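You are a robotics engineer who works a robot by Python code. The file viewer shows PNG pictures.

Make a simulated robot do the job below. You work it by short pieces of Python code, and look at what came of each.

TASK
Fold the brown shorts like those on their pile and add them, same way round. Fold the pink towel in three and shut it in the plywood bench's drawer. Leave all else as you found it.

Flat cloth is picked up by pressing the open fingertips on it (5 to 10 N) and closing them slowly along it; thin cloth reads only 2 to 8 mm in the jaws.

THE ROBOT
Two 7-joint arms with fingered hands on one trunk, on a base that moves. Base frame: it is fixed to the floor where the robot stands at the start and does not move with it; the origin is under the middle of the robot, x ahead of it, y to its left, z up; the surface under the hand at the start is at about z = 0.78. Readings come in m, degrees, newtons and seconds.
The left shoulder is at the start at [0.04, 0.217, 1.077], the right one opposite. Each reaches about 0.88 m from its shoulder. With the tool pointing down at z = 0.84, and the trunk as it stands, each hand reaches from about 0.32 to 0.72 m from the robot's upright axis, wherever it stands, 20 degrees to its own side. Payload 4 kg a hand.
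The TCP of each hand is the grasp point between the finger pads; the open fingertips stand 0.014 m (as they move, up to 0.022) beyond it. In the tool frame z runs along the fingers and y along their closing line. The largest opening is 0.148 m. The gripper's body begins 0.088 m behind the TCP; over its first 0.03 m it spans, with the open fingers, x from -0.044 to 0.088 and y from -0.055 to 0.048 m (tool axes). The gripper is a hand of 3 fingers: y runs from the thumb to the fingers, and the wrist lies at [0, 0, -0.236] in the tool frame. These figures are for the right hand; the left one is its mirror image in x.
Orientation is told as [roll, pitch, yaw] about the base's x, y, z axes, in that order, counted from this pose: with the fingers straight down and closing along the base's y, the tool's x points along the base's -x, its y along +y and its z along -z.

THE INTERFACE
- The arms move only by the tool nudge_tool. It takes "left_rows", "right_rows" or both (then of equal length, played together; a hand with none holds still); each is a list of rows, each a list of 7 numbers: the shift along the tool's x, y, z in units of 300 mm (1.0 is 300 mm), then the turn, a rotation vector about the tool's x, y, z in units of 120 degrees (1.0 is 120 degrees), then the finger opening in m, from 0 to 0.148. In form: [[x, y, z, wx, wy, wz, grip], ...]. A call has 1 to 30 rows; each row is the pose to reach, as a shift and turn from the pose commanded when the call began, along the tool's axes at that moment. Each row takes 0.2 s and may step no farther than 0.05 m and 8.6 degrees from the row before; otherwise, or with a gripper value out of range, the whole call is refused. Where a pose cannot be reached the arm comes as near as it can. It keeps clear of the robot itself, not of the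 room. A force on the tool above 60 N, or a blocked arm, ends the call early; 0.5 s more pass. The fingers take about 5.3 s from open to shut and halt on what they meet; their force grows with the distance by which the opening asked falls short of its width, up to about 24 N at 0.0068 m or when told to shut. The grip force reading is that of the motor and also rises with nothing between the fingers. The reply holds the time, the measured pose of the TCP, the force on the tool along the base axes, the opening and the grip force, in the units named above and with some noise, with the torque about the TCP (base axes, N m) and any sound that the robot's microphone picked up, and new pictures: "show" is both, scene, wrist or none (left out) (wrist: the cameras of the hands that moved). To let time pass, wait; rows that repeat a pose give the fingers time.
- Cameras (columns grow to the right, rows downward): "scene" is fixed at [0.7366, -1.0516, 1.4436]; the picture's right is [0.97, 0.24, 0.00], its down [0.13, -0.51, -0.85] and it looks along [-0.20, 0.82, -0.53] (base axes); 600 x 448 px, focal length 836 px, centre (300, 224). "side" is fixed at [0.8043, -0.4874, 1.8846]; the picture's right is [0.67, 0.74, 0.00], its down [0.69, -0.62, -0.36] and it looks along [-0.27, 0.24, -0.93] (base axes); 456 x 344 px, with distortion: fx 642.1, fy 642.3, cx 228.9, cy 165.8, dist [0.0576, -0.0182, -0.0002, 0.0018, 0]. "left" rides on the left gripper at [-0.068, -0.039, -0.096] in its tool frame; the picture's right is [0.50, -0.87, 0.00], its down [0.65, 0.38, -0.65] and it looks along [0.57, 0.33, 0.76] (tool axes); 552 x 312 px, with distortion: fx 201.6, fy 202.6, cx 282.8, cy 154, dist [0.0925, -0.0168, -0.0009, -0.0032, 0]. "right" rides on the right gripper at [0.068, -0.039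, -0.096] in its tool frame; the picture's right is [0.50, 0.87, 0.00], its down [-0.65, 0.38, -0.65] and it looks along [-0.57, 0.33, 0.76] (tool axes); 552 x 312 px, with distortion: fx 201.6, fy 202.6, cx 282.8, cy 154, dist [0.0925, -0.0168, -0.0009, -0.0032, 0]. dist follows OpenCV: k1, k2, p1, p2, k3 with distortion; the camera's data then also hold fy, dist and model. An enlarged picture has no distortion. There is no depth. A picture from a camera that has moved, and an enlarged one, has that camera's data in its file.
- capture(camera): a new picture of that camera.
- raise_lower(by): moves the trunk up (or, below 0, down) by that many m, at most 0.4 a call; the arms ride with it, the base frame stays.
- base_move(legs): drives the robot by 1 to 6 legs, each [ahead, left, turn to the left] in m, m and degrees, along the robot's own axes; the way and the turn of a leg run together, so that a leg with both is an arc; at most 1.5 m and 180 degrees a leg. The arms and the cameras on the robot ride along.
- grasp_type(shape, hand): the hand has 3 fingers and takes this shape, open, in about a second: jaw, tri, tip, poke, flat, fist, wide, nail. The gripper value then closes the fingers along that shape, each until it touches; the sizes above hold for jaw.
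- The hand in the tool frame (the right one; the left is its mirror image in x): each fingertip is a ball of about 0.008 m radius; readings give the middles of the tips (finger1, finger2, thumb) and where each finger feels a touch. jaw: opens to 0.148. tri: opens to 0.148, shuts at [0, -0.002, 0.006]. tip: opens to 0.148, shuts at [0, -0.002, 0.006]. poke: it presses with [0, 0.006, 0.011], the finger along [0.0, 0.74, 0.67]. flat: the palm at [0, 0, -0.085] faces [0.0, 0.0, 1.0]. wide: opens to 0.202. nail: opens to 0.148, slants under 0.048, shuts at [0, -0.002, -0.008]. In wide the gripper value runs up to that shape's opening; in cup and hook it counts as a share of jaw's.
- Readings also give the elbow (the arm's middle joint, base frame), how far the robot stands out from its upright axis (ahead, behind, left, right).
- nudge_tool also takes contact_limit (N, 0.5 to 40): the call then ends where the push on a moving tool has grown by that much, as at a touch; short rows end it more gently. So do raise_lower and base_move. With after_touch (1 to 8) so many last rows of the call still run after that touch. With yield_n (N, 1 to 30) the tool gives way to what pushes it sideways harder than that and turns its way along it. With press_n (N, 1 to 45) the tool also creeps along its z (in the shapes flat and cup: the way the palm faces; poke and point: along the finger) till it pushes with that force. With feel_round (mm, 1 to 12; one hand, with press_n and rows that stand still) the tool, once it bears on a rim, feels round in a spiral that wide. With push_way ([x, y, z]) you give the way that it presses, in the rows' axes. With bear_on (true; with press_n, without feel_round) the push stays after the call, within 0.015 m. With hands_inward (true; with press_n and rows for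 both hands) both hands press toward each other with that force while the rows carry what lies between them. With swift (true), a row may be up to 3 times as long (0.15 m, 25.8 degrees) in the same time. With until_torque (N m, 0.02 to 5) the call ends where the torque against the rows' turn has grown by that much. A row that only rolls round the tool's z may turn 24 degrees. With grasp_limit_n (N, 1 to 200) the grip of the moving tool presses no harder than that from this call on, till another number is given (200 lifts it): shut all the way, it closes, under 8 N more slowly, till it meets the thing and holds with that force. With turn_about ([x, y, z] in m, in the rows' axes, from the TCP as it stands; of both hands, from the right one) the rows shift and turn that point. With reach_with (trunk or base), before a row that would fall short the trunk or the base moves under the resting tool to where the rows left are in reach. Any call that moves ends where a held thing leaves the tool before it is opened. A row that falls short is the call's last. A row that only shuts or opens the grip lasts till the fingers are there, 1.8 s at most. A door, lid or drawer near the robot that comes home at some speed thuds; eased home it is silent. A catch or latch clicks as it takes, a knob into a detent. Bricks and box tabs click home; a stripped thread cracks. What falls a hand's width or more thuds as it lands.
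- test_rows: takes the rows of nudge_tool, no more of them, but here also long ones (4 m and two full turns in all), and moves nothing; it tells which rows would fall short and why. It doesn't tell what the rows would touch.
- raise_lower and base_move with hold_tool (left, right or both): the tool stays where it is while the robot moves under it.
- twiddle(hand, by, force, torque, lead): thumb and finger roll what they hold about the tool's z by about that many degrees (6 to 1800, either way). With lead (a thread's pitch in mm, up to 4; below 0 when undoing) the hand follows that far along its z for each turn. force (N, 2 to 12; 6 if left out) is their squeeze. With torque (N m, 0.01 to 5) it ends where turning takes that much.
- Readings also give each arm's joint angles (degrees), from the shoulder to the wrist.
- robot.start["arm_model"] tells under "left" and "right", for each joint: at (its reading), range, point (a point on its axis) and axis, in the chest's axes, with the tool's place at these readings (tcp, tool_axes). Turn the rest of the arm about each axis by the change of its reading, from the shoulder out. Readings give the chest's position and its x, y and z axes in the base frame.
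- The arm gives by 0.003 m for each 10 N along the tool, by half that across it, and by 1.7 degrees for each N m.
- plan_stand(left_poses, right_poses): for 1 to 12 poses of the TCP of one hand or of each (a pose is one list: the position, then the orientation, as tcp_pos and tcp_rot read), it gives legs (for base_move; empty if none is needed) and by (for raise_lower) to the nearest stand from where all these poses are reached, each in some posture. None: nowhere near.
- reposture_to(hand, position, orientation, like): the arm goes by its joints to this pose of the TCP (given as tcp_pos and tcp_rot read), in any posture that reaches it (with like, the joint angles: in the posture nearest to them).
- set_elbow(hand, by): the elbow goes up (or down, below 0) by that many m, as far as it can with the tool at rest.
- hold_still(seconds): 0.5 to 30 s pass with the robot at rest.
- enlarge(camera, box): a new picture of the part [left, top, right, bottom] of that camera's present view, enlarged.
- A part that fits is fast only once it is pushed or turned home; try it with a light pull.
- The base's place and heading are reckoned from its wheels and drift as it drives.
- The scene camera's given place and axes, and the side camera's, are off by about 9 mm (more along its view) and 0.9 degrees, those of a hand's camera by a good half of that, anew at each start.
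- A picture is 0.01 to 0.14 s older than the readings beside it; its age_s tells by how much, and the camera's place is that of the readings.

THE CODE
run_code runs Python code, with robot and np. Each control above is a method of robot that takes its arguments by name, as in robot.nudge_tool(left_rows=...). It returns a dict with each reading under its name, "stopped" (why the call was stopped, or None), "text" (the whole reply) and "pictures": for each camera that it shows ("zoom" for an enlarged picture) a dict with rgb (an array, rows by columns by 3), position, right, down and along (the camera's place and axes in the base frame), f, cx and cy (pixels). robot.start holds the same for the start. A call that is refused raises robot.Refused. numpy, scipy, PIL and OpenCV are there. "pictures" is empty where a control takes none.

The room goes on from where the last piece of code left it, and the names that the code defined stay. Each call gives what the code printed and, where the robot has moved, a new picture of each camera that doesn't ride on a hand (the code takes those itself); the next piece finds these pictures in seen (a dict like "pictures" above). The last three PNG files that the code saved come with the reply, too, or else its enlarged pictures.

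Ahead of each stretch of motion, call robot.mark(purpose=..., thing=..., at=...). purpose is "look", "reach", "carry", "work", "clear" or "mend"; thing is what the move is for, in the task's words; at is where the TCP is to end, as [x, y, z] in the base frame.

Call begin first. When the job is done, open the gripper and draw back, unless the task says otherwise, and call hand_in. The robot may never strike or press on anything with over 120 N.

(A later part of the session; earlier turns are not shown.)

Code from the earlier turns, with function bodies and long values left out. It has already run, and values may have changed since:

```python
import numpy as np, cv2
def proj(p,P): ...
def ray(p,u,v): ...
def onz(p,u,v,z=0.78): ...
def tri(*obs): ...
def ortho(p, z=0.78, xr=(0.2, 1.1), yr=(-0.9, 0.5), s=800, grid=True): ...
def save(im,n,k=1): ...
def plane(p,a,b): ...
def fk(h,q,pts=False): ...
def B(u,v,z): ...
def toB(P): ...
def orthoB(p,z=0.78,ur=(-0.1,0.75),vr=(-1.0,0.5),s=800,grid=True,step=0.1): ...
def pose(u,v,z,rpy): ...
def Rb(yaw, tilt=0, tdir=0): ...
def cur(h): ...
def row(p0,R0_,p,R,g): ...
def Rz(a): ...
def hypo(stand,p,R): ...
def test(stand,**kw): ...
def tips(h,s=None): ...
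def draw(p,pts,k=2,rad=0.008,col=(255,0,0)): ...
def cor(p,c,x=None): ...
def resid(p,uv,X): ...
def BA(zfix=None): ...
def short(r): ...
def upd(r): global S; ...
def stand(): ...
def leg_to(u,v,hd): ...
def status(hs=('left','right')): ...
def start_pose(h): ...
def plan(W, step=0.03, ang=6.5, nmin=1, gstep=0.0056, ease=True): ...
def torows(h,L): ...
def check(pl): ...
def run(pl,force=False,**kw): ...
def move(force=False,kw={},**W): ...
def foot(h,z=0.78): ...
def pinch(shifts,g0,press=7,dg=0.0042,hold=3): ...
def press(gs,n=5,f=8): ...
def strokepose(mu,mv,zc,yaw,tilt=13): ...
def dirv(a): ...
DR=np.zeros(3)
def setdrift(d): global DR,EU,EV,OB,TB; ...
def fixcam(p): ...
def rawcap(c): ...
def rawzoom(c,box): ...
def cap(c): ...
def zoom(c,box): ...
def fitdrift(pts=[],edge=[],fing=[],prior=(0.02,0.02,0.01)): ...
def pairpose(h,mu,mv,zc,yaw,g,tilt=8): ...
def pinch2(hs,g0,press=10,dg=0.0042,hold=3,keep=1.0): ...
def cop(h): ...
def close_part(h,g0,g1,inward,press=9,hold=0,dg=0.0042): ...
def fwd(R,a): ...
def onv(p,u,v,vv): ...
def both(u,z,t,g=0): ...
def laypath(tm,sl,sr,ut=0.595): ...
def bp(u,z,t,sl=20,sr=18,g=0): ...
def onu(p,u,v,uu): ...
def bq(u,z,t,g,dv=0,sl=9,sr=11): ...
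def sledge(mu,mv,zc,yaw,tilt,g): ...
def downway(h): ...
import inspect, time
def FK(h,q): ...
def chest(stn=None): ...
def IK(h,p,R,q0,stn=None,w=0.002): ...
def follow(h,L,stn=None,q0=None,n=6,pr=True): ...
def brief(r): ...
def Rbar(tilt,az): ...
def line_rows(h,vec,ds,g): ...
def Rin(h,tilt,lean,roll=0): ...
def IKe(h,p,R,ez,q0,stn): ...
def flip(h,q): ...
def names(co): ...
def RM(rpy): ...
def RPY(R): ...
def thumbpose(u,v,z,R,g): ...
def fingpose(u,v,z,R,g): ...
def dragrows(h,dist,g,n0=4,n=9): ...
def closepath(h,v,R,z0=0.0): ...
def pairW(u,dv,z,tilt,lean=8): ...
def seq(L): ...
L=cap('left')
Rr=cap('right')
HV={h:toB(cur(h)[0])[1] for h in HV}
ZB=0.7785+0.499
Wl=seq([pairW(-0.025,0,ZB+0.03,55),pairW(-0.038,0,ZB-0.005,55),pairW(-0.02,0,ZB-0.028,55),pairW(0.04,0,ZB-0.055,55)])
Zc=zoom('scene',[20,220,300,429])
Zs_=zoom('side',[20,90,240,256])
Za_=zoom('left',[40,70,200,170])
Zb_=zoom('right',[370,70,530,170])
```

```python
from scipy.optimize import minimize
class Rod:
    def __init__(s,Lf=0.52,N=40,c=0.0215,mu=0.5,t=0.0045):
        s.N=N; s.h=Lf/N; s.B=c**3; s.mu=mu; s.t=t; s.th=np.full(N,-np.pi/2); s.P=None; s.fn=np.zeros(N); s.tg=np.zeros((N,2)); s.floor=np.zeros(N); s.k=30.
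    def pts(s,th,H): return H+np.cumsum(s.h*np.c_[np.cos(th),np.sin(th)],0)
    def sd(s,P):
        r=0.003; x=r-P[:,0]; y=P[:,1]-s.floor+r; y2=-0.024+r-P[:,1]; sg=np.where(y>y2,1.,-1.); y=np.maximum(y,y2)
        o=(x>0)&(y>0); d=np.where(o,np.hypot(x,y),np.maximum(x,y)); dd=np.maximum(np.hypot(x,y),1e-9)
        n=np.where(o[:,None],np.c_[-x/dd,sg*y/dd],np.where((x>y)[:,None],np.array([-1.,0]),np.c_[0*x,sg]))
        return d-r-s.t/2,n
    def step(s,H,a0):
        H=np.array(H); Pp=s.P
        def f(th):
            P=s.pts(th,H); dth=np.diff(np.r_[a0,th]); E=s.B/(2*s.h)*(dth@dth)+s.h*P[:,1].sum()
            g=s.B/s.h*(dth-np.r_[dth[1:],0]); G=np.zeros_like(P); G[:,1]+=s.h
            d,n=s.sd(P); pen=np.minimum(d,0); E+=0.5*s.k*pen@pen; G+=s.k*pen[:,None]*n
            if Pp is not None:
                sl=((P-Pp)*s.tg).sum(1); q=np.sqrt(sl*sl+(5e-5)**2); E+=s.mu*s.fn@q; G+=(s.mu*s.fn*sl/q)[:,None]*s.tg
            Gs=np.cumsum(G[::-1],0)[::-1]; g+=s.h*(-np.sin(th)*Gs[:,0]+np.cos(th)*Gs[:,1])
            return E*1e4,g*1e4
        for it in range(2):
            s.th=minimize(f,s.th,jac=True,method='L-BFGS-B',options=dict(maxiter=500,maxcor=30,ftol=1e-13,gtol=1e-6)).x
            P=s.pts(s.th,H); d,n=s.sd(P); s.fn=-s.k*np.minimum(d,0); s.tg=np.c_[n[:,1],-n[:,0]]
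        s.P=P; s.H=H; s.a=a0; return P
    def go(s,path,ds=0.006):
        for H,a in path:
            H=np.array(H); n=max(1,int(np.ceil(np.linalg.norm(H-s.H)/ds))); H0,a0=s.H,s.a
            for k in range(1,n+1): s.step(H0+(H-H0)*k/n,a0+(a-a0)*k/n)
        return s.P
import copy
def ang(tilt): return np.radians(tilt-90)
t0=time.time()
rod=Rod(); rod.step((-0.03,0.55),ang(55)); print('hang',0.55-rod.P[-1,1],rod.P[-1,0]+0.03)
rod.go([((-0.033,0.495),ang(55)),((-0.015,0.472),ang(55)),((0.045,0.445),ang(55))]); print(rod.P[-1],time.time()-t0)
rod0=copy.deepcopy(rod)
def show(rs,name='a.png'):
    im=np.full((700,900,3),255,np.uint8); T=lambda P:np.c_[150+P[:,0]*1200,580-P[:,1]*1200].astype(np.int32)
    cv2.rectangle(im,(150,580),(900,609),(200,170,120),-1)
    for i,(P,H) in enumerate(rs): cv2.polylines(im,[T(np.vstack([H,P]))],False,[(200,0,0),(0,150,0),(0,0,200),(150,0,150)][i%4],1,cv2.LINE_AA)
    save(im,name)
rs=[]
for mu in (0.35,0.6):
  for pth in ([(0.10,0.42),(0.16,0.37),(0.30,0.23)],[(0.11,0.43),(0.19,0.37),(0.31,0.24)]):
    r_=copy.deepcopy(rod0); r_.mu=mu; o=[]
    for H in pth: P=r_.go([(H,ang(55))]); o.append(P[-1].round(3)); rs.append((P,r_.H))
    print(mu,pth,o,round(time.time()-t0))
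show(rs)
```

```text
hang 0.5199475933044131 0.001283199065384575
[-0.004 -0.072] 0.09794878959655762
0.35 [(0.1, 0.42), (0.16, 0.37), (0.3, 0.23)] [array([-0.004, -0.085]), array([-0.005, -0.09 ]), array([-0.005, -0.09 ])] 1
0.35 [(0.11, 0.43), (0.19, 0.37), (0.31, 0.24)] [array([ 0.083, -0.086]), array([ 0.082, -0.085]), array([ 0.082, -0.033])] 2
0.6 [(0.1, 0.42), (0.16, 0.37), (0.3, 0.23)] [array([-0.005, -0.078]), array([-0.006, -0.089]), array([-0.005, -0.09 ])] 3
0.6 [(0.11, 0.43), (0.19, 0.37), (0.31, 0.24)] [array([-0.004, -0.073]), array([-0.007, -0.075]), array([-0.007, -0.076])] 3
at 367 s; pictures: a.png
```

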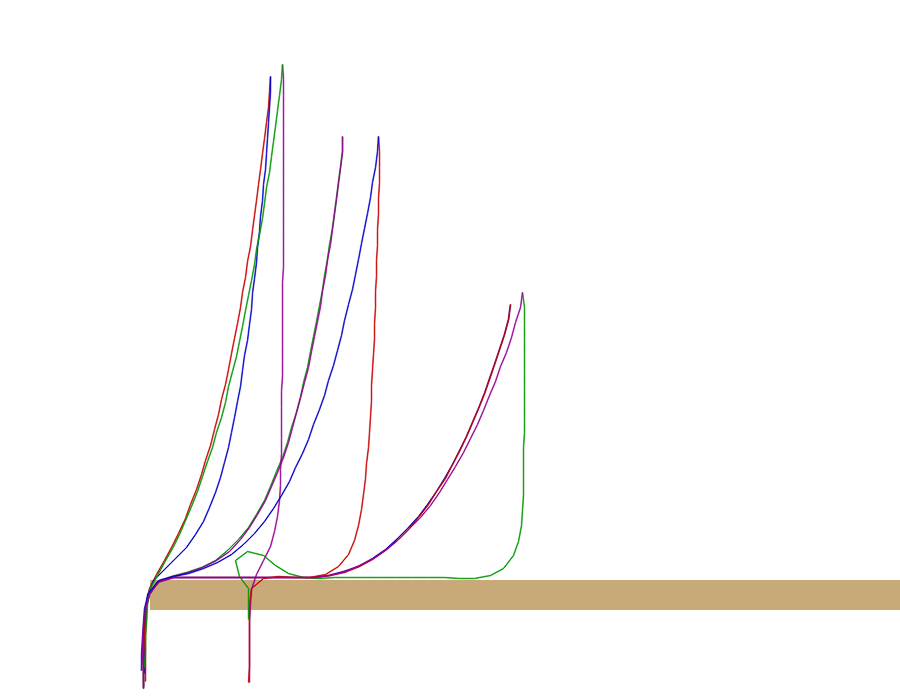

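```python
def mk(mu):
    r_=Rod(Lf=0.499,N=66,mu=mu); r_.k=150.; r_.step((-0.03,0.55),ang(0)); r_.go([((-0.033,0.494),ang(0)),((-0.015,0.471),ang(0)),((0.047,0.444),ang(0))],0.004); return r_
def over(r_):
    P=np.vstack([r_.H,r_.P]); i=np.where(P[:,0]<0)[0]
    if len(i)==0: return -P[-1,0]
    i=i[0]; return (len(P)-1-i)*r_.h+r_.h*(-P[i,0])/(P[i-1,0]-P[i,0])
t0=time.time(); rs=[]
base={mu:mk(mu) for mu in (0.35,0.55,0.8)}
for pth in ([(0.10,0.45),(0.15,0.42),(0.20,0.37),(0.30,0.26)],[(0.06,0.467),(0.10,0.45),(0.15,0.41),(0.20,0.36),(0.30,0.25)],[(0.12,0.44),(0.2,0.39),(0.26,0.33),(0.30,0.27)]):
  for mu in base:
    r_=copy.deepcopy(base[mu]); o=[round(over(r_),3)]
    for H in pth: P=r_.go([(H,ang(0))],0.004); o.append(round(over(r_),3))
    rs.append((P,r_.H)); print(mu,pth,[float(x) for x in o],P[-1].round(3),round(time.time()-t0))
show(rs)
```

```text
0.35 [(0.1, 0.45), (0.15, 0.42), (0.2, 0.37), (0.3, 0.26)] [0.054, 0.034, 0.033, 0.032, 0.024] [-0.02  -0.015] 2
0.55 [(0.1, 0.45), (0.15, 0.42), (0.2, 0.37), (0.3, 0.26)] [0.054, 0.034, 0.033, 0.033, 0.032] [-0.02  -0.025] 5
0.8 [(0.1, 0.45), (0.15, 0.42), (0.2, 0.37), (0.3, 0.26)] [0.053, 0.034, 0.034, 0.033, 0.032] [-0.02  -0.026] 6
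0.35 [(0.06, 0.467), (0.1, 0.45), (0.15, 0.41), (0.2, 0.36), (0.3, 0.25)] [0.054, 0.028, 0.027, 0.025, 0.024, 0.024] [-0.02  -0.013] 8
0.55 [(0.06, 0.467), (0.1, 0.45), (0.15, 0.41), (0.2, 0.36), (0.3, 0.25)] [0.054, 0.028, 0.027, 0.025, 0.025, 0.024] [-0.02  -0.015] 10
0.8 [(0.06, 0.467), (0.1, 0.45), (0.15, 0.41), (0.2, 0.36), (0.3, 0.25)] [0.053, 0.029, 0.026, 0.027, 0.026, 0.025] [-0.018 -0.018] 11
0.35 [(0.12, 0.44), (0.2, 0.39), (0.26, 0.33), (0.3, 0.27)] [0.054, 0.034, 0.033, 0.032, 0.008] [-0.007  0.   ] 13
0.55 [(0.12, 0.44), (0.2, 0.39), (0.26, 0.33), (0.3, 0.27)] [0.054, 0.034, 0.033, 0.032, 0.032] [-0.021 -0.024] 14
0.8 [(0.12, 0.44), (0.2, 0.39), (0.26, 0.33), (0.3, 0.27)] [0.053, 0.04, 0.033, 0.032, 0.032] [-0.02  -0.025] 15
at 367 s; pictures: a.png
```

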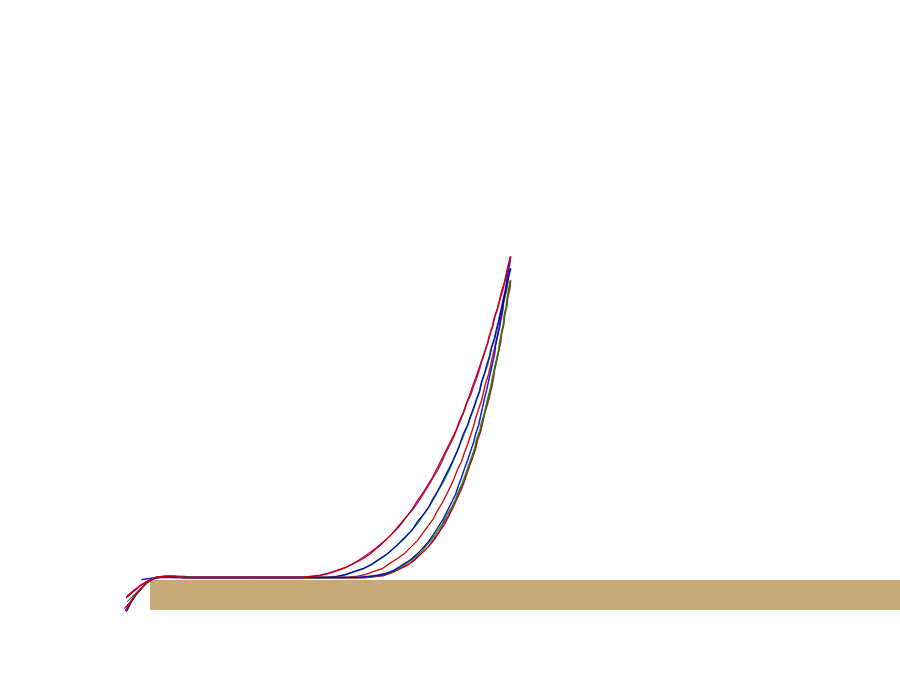

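```python
ZT0=0.7785
Wl=seq([pairW(0.093,0,ZT0+0.45,55),pairW(0.143,0,ZT0+0.416,55),pairW(0.188,0,ZT0+0.363,55)])
r=move(**Wl,step=0.015); status()
Zc=zoom('scene',[20,239,300,448]); Zs_=zoom('side',[20,90,240,256])
save(Zc['rgb'],'a.png',2); save(Zs_['rgb'],'b.png',2.5)
L=cap('left'); Rr=cap('right'); save(np.vstack([L['rgb'],Rr['rgb']]),'c.png',2)
```

```text
stopped None t 370.3 stand [-0.543 -0.373 -0.056] chest z 1.076
left [ 0.188 -0.269  1.142] [-55.1, -0.2, 72.5] F [1.6, 1.0, 2.0] gap 0.0198 gf 24.2 q [97.5, 21.3, -62.3, 78.9, 80.6, -98.5, -107.2] elb [-0.155 -0.052  1.136]
right [ 0.188 -0.445  1.15 ] [-55.1, -0.2, 88.3] F [2.3, 0.5, 1.1] gap 0.0104 gf 10.9 q [96.7, 14.5, -58.2, 75.1, 78.0, -102.5, -105.8] elb [-0.147 -0.66   1.135]
at 372 s; pictures: scene, side, a.png, b.png, c.png
```

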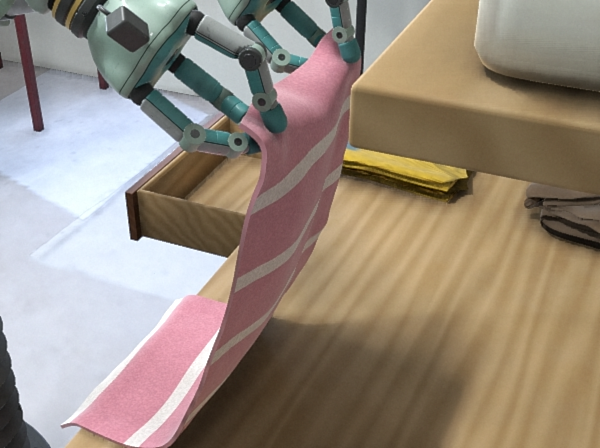

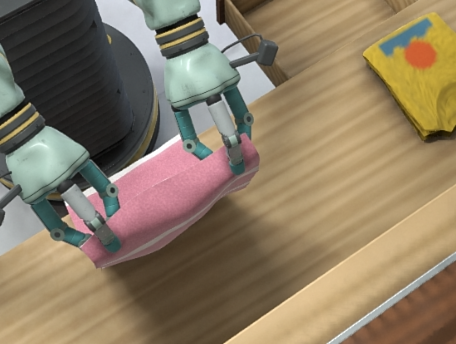

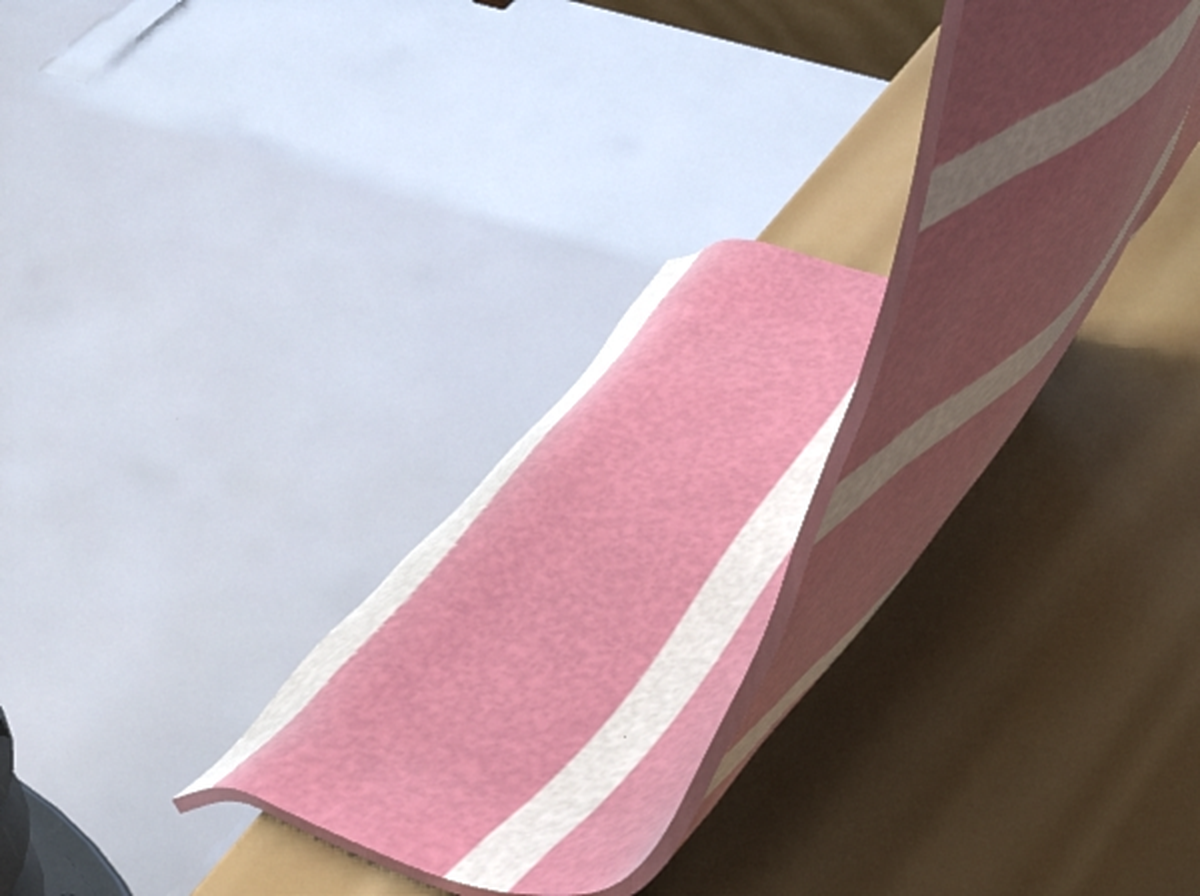

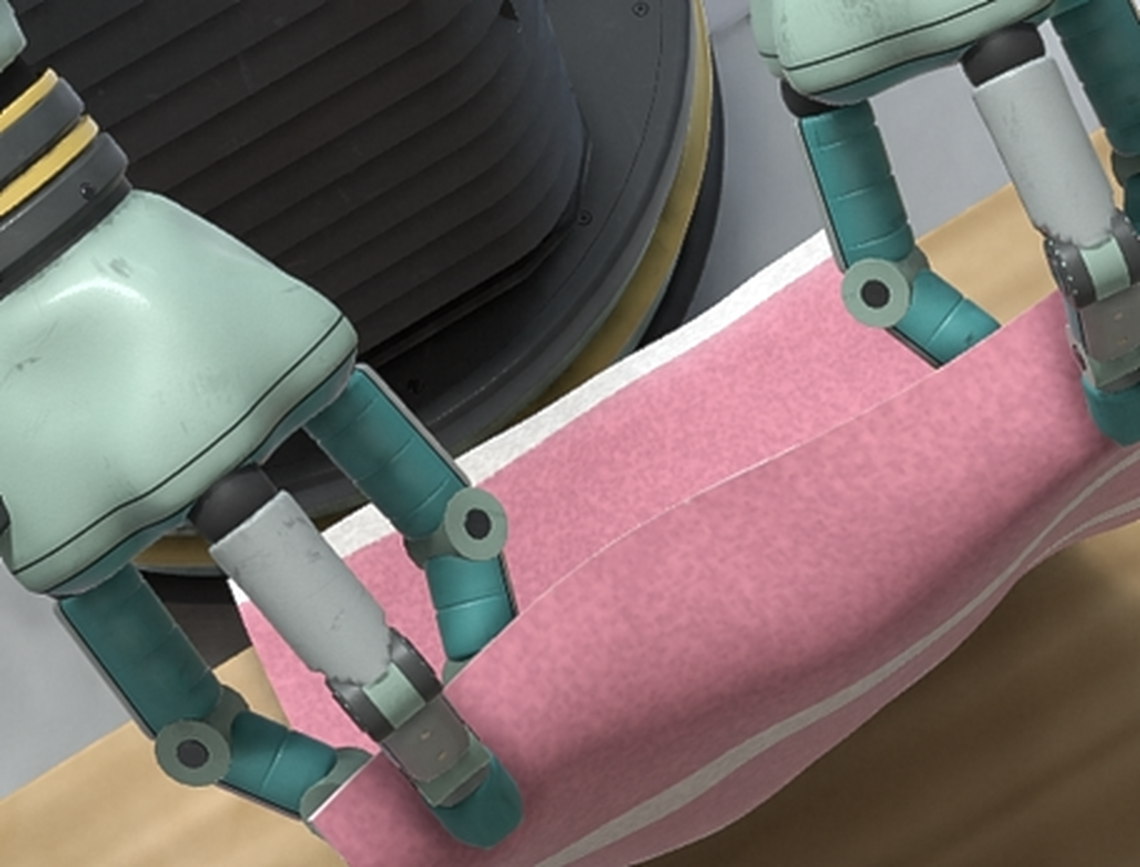

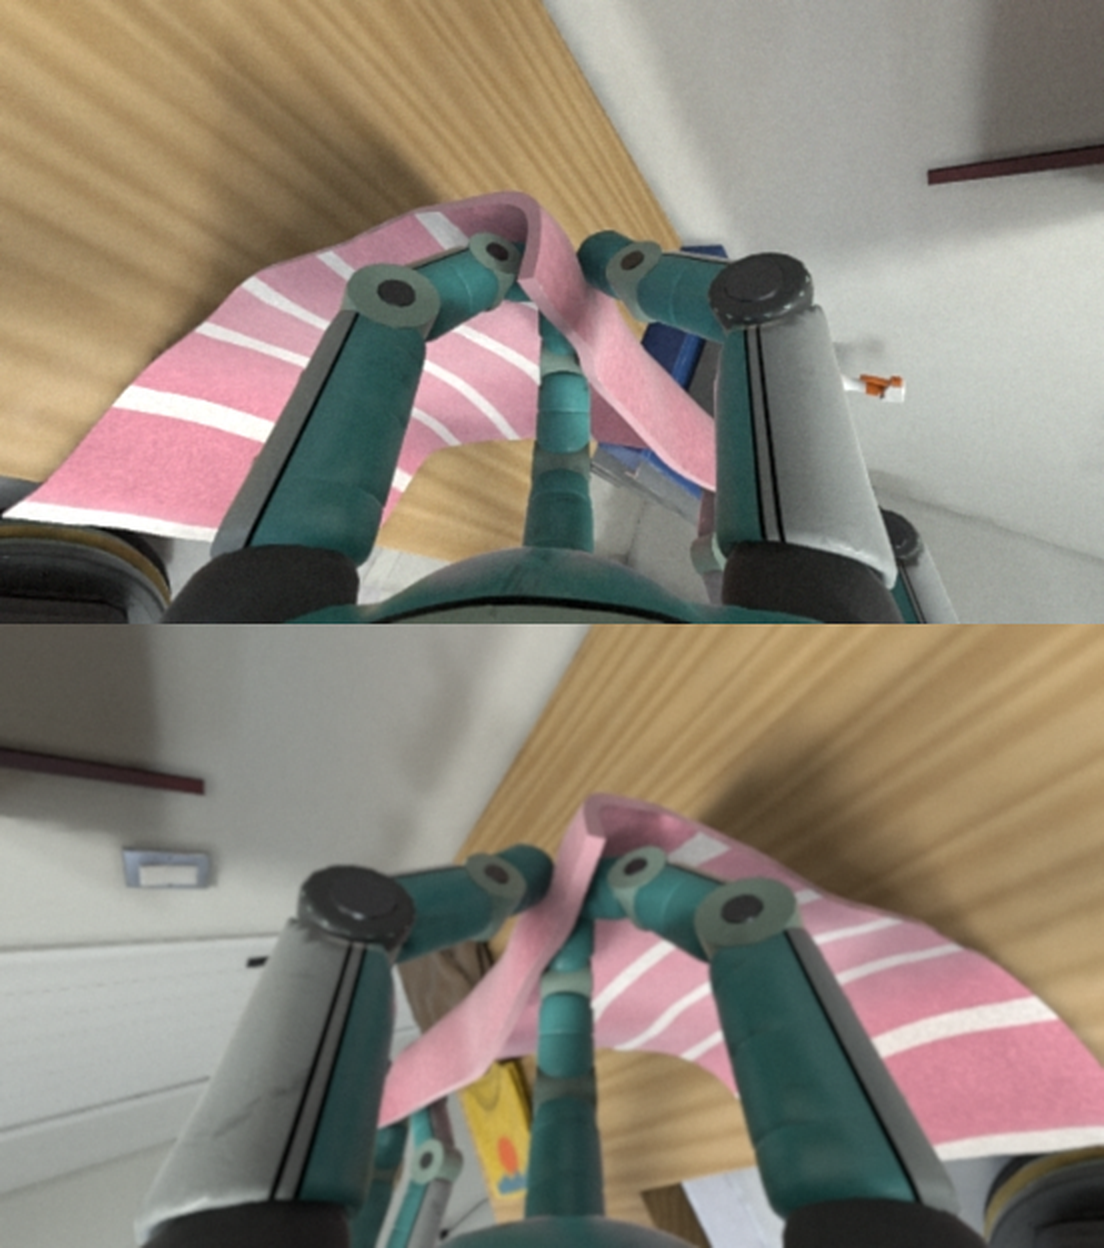

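```python
Fs=rawzoom('scene',[200,20,400,169]); Fd=rawzoom('side',[70,130,270,281])
T6=list(tips('left'))+list(tips('right'))
save(draw(fixcam(Fs),T6,2),'a.png'); save(draw(fixcam(Fd),T6,2.5),'b.png')
print((proj(fixcam(Fs),np.array(T6))*2).round(0)); print((proj(fixcam(Fd),np.array(T6))*2.5).round(0))
X,e=tri((Zc,174/2,800/2),(Zs_,229/2.5,580/2.5)); print('tail R',toB(X).round(4),e)
print('stripe R',toB(onz(Zc,442/2,877/2,0.783)).round(4),'stripe mid',toB(onz(Zc,690/2,600/2,0.783)).round(4),'left edge',toB(onz(Zc,885/2,278/2,0.783)).round(4), 'tail L',onv(Zc,668/2,260/2,-0.233).round(4))
save(np.hstack([orthoB(p,0.783,(-0.08,0.2),(-0.54,-0.18),1200,step=0.05) for p in (L,Rr,Zc)]),'c.png')
```

```text
[[764. 241.]
 [740. 253.]
 [817. 186.]
 [259. 695.]
 [284. 655.]
 [350. 601.]]
[[910. 143.]
 [874. 160.]
 [914. 176.]
 [163. 605.]
 [205. 569.]
 [207. 610.]]
tail R [-0.028 -0.484  0.769] [np.float64(0.00038950532016920317), np.float64(0.00038950532016916175)]
stripe R [ 0.057 -0.49   0.783] stripe mid [ 0.065 -0.383  0.783] left edge [ 0.05  -0.239  0.783] tail L [-0.029 -0.233  0.761]
at 372 s; pictures: a.png, b.png, c.png
```

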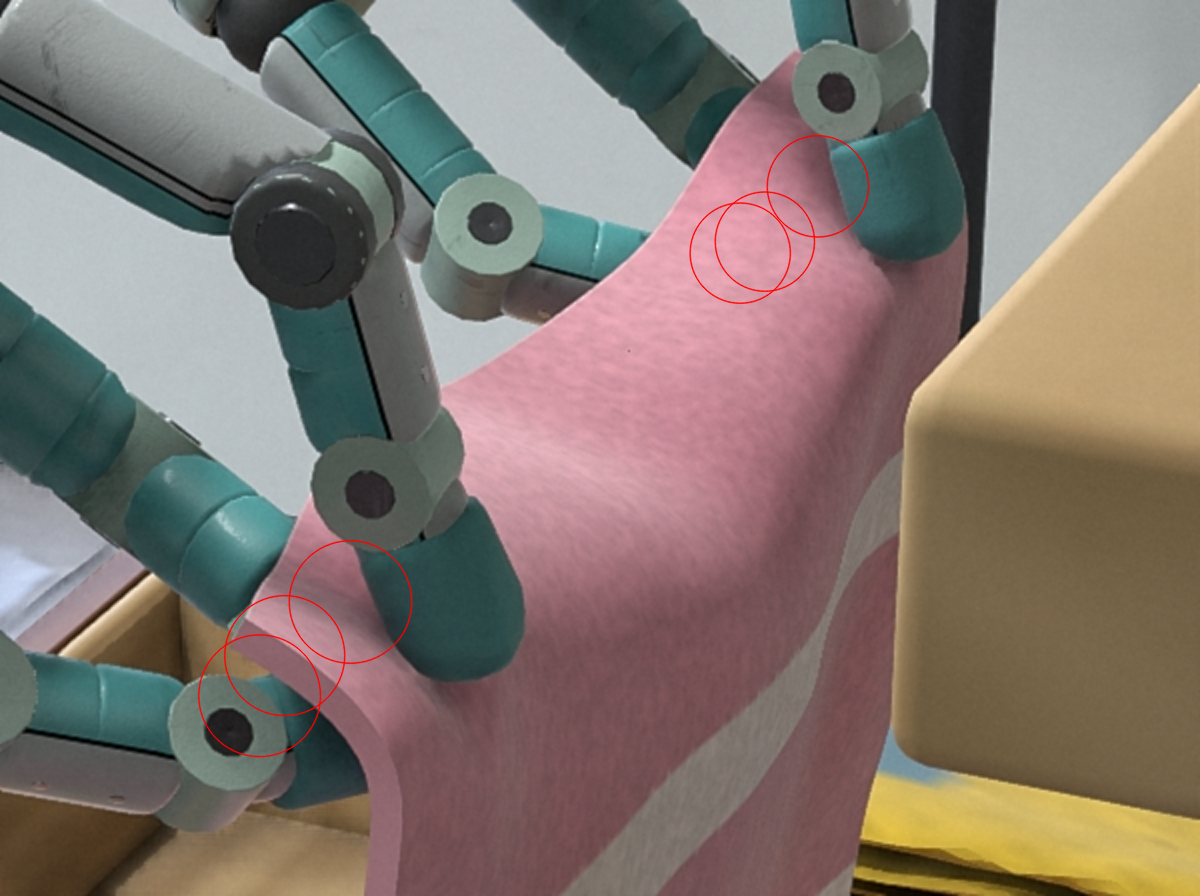

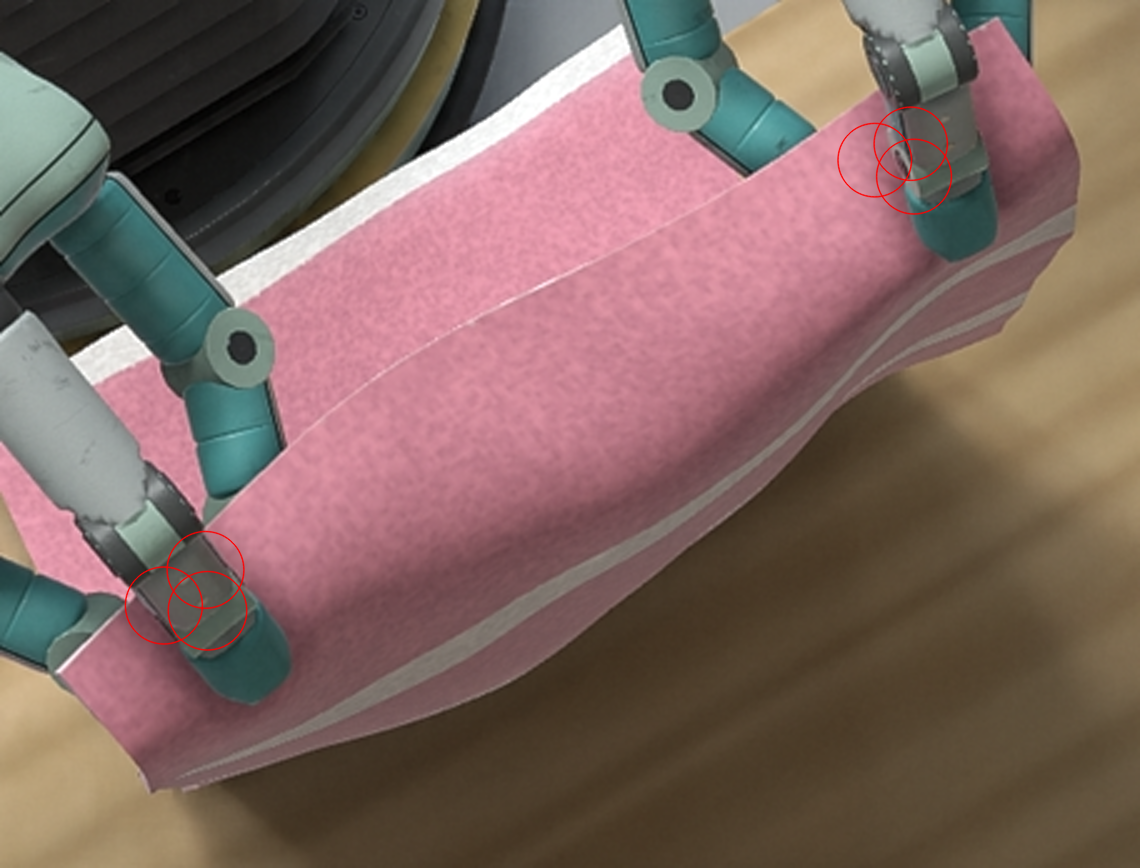

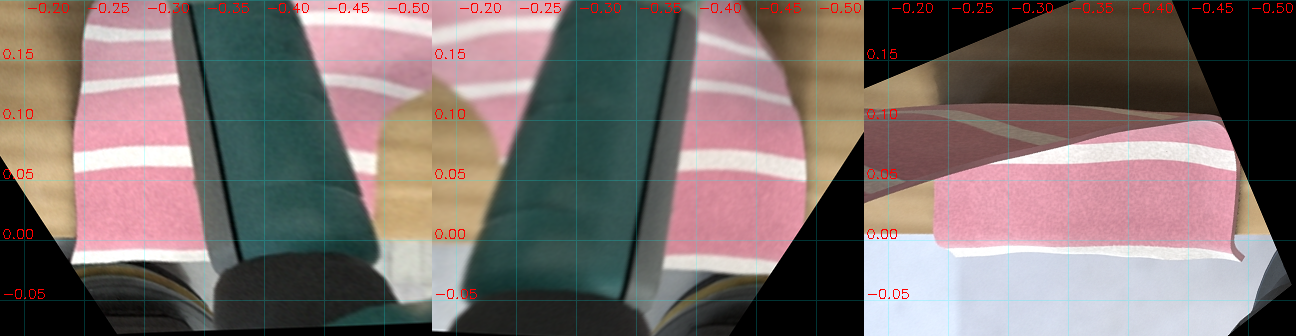

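```python
setdrift(DR+np.array([-0.008,0,0])); CMD={'left':None,'right':None}
print([toB(cur(h)[0]) for h in HV])
r_=mk(0.55); r_.go([((0.10,0.45),ang(0)),((0.15,0.416),ang(0)),((0.2,0.363),ang(0))],0.004); rs=[(r_.P,r_.H)]
r_.floor[:20]=0.0045
for H,a in (((0.27,0.275),0),((0.305,0.20),0),((0.305,0.155),5),((0.275,0.105),25),((0.235,0.06),45),((0.205,0.025),60)):
    P=r_.go([(H,ang(a))],0.004); rs.append((P,r_.H)); print(H,'apex',P[:,0].max().round(3),'s',(P[:,0].argmax()+1)*r_.h,'tail',P[-1].round(3))
show(rs)
DU={'left':0.003,'right':-0.003}
def pairX(u,z,tilt,k=1.0,dz=0.0): return {h:(B(u+k*DU[h],HV[h],z+(dz if h=='right' else 0)),Rin(h,tilt,8),0.0) for h in HV}
Wl=seq([pairX(0.263,ZT0+0.275,57,0,0.008),pairX(0.298,ZT0+0.20,58,0,0.007),pairX(0.298,ZT0+0.155,58,0,0.006),pairX(0.268,ZT0+0.105,55,0.5,0.004),pairX(0.228,ZT0+0.062,52,1,0.002),pairX(0.198,ZT0+0.036,50)])
print(brief(check(plan(Wl,step=0.02))))
```

```text
[array([ 0.196, -0.269,  1.142]), array([ 0.196, -0.445,  1.15 ])]
(0.27, 0.275) apex 0.269 s 0.00756060606060606 tail [-0.02  -0.026]
(0.305, 0.2) apex 0.305 s 0.00756060606060606 tail [-0.02  -0.026]
(0.305, 0.155) apex 0.305 s 0.00756060606060606 tail [ 0.28  -0.341]
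(0.275, 0.105) apex 0.327 s 0.09828787878787879 tail [ 0.282 -0.348]
(0.235, 0.06) apex 0.318 s 0.12853030303030302 tail [ 0.282 -0.326]
(0.205, 0.025) apex 0.338 s 0.14365151515151514 tail [ 0.282 -0.289]
OK
at 372 s; pictures: scene, side, a.png
```

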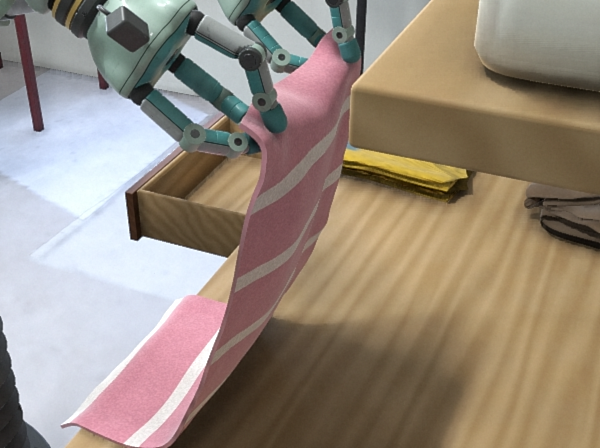

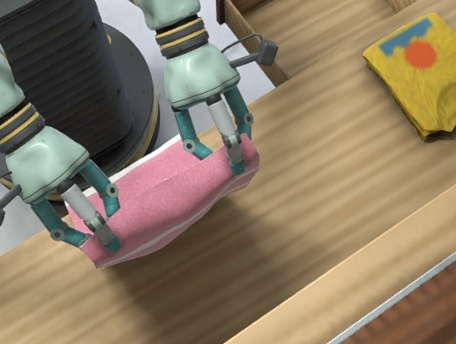

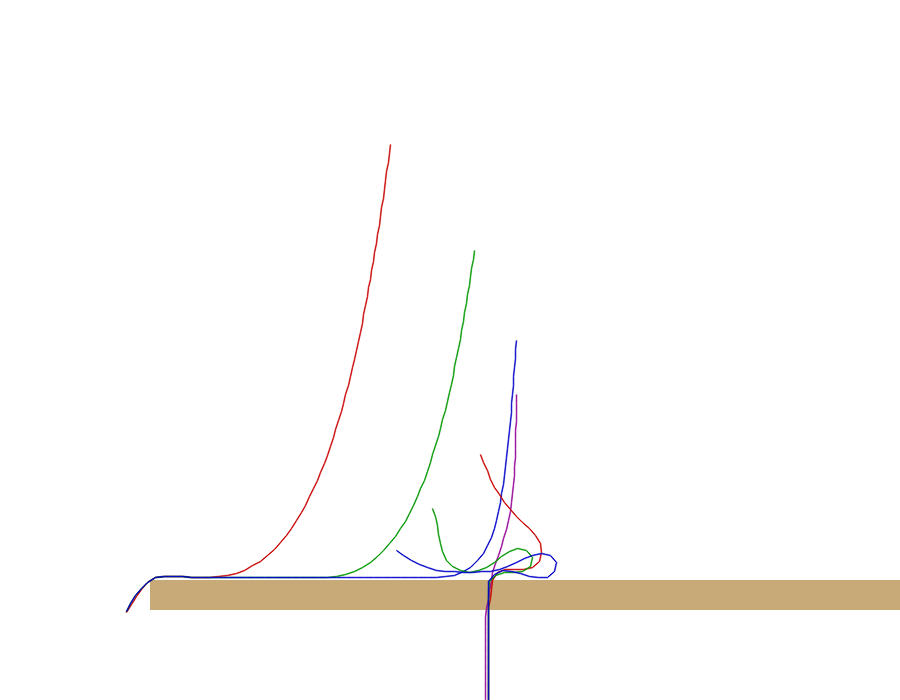

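```python
Wl=seq([pairX(0.263,ZT0+0.275,57,0,0.008),pairX(0.303,ZT0+0.205,58,0,0.007),pairX(0.303,ZT0+0.162,58,0,0.006),pairX(0.265,ZT0+0.127,55,0.5,0.004),pairX(0.224,ZT0+0.086,52,1,0.002),pairX(0.198,ZT0+0.042,50)])
robot.mark(purpose='work',thing='the pink towel',at=[float(x) for x in B(0.186,HV['left'],0.80)])
r=move(**Wl,step=0.02); status()
Zc=zoom('scene',[40,199,374,448]); Zs_=zoom('side',[40,120,330,339])
save(Zc['rgb'],'a.png',2); save(Zs_['rgb'],'b.png',2.5)
L=cap('left'); Rr=cap('right'); save(np.vstack([L['rgb'],Rr['rgb']]),'c.png',2)
```

```text
stopped None t 376.8 stand [-0.535 -0.373 -0.056] chest z 1.076
left [ 0.2   -0.268  0.821] [-50.0, 0.0, 72.5] F [1.9, -0.1, 2.9] gap 0.0198 gf 23.9 q [66.5, 24.0, -68.6, 82.7, 50.3, -74.7, -107.2] elb [-0.172 -0.037  0.95 ]
right [ 0.195 -0.444  0.821] [-49.7, 0.1, 88.7] F [2.2, 0.5, 0.4] gap 0.0104 gf 10.8 q [65.4, 18.2, -66.4, 81.2, 48.7, -79.1, -105.7] elb [-0.167 -0.681  0.94 ]
at 377 s; pictures: scene, side, a.png, b.png, c.png
```

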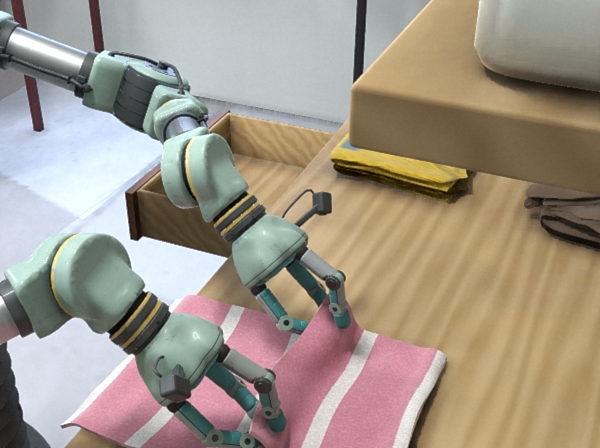

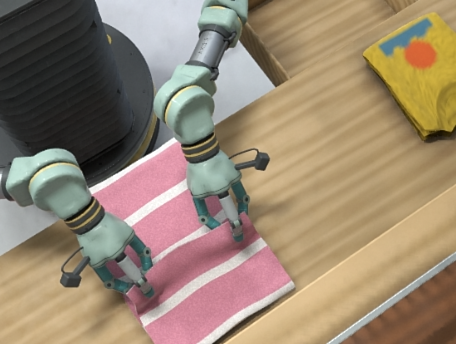

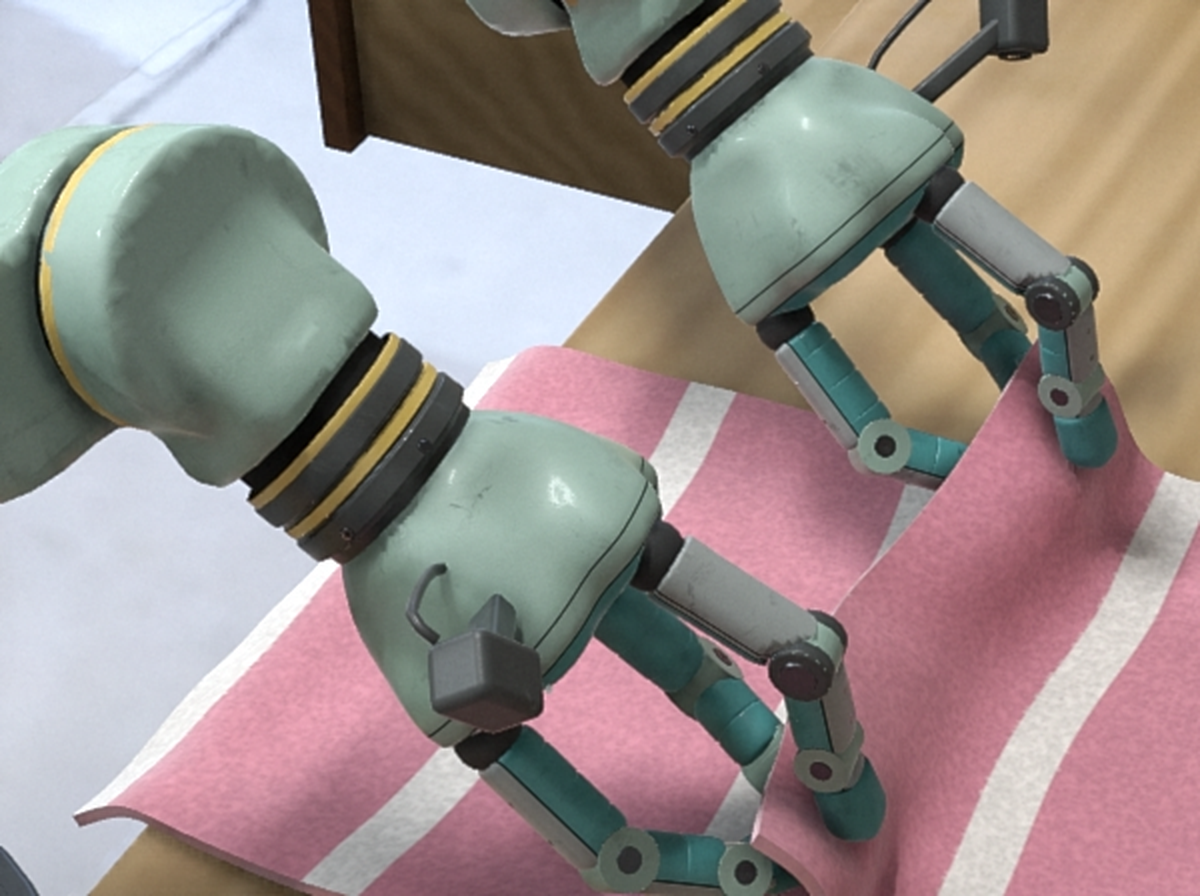

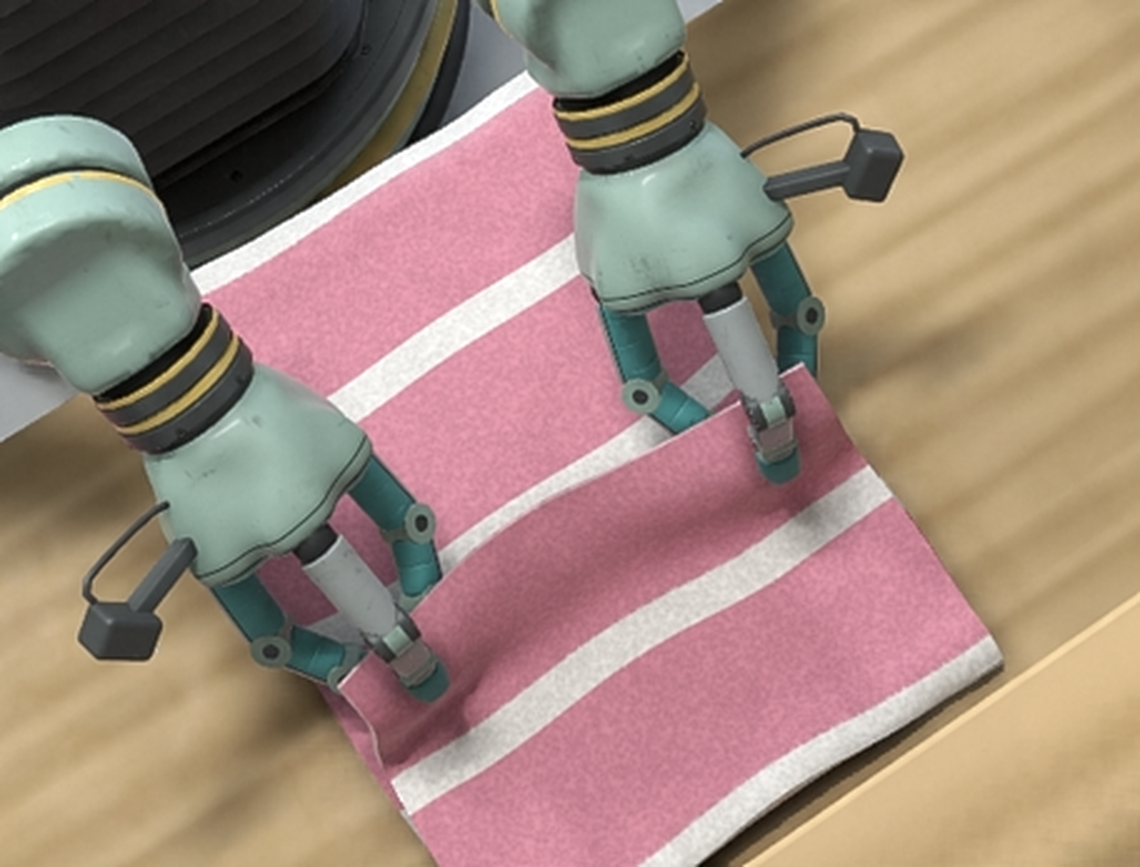

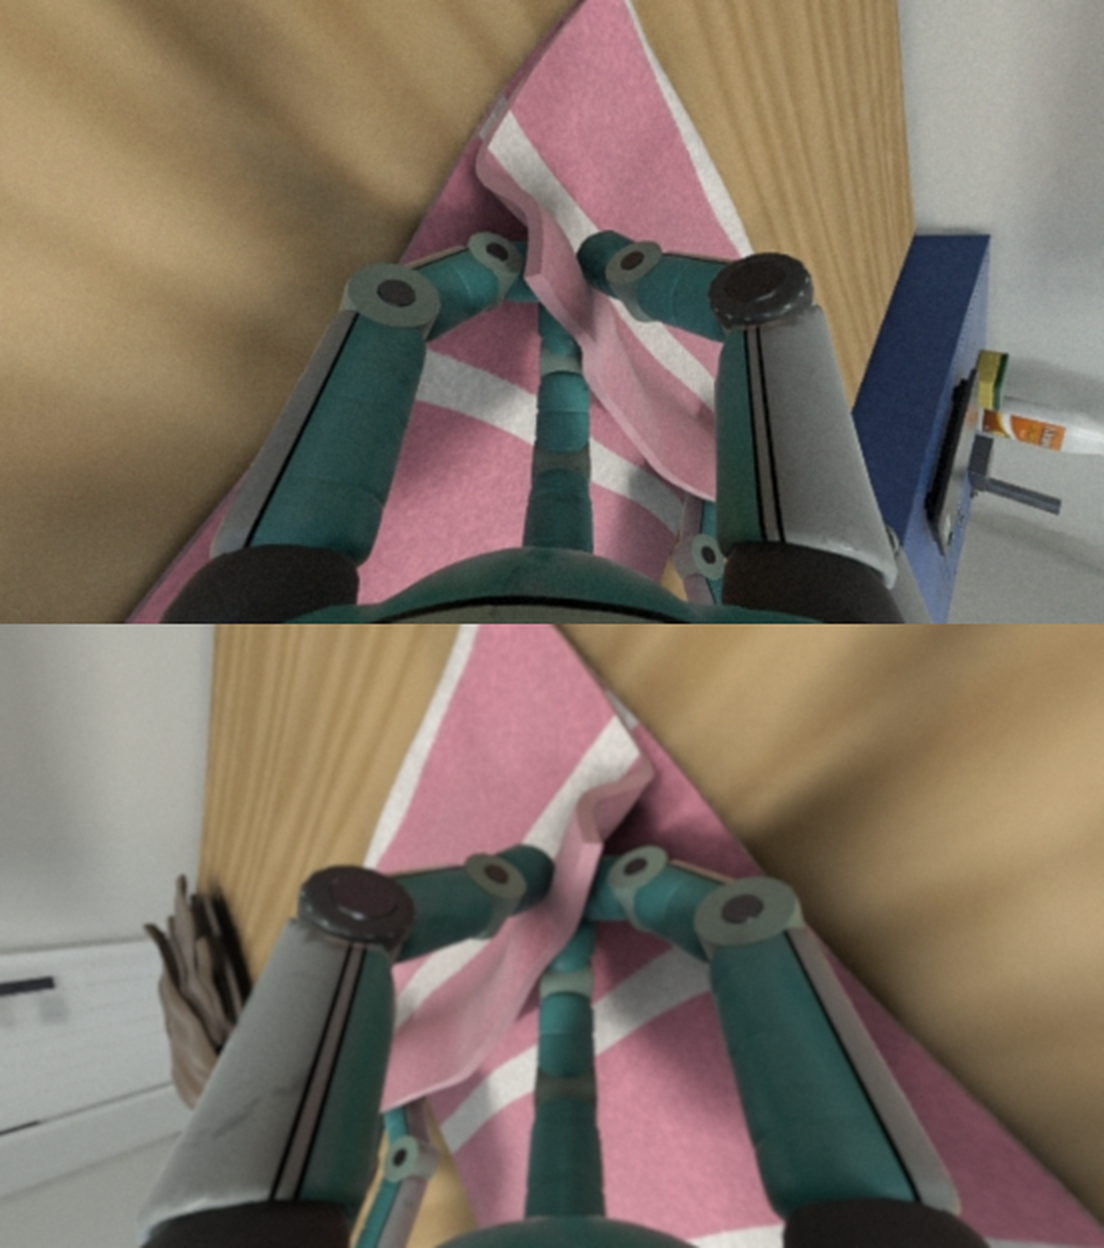

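```python
Fs=rawzoom('scene',[190,270,400,448]); Fd=rawzoom('side',[110,190,290,326])
T6=list(tips('left'))+list(tips('right'))
save(draw(fixcam(Fs),T6,2),'a.png'); save(draw(fixcam(Fd),T6,2.5),'b.png')
print((proj(fixcam(Fs),np.array(T6))*2).round(0)); print((proj(fixcam(Fd),np.array(T6))*2.5).round(0))
save(orthoB(Zs_,0.786,(-0.05,0.40),(-0.55,-0.17),2000,step=0.05),'c.png')
```

```text
[[783. 261.]
 [766. 279.]
 [824. 250.]
 [424. 819.]
 [440. 777.]
 [490. 769.]]
[[797. 253.]
 [768. 268.]
 [802. 292.]
 [195. 626.]
 [228. 598.]
 [236. 638.]]
at 377 s; pictures: a.png, b.png, c.png
```

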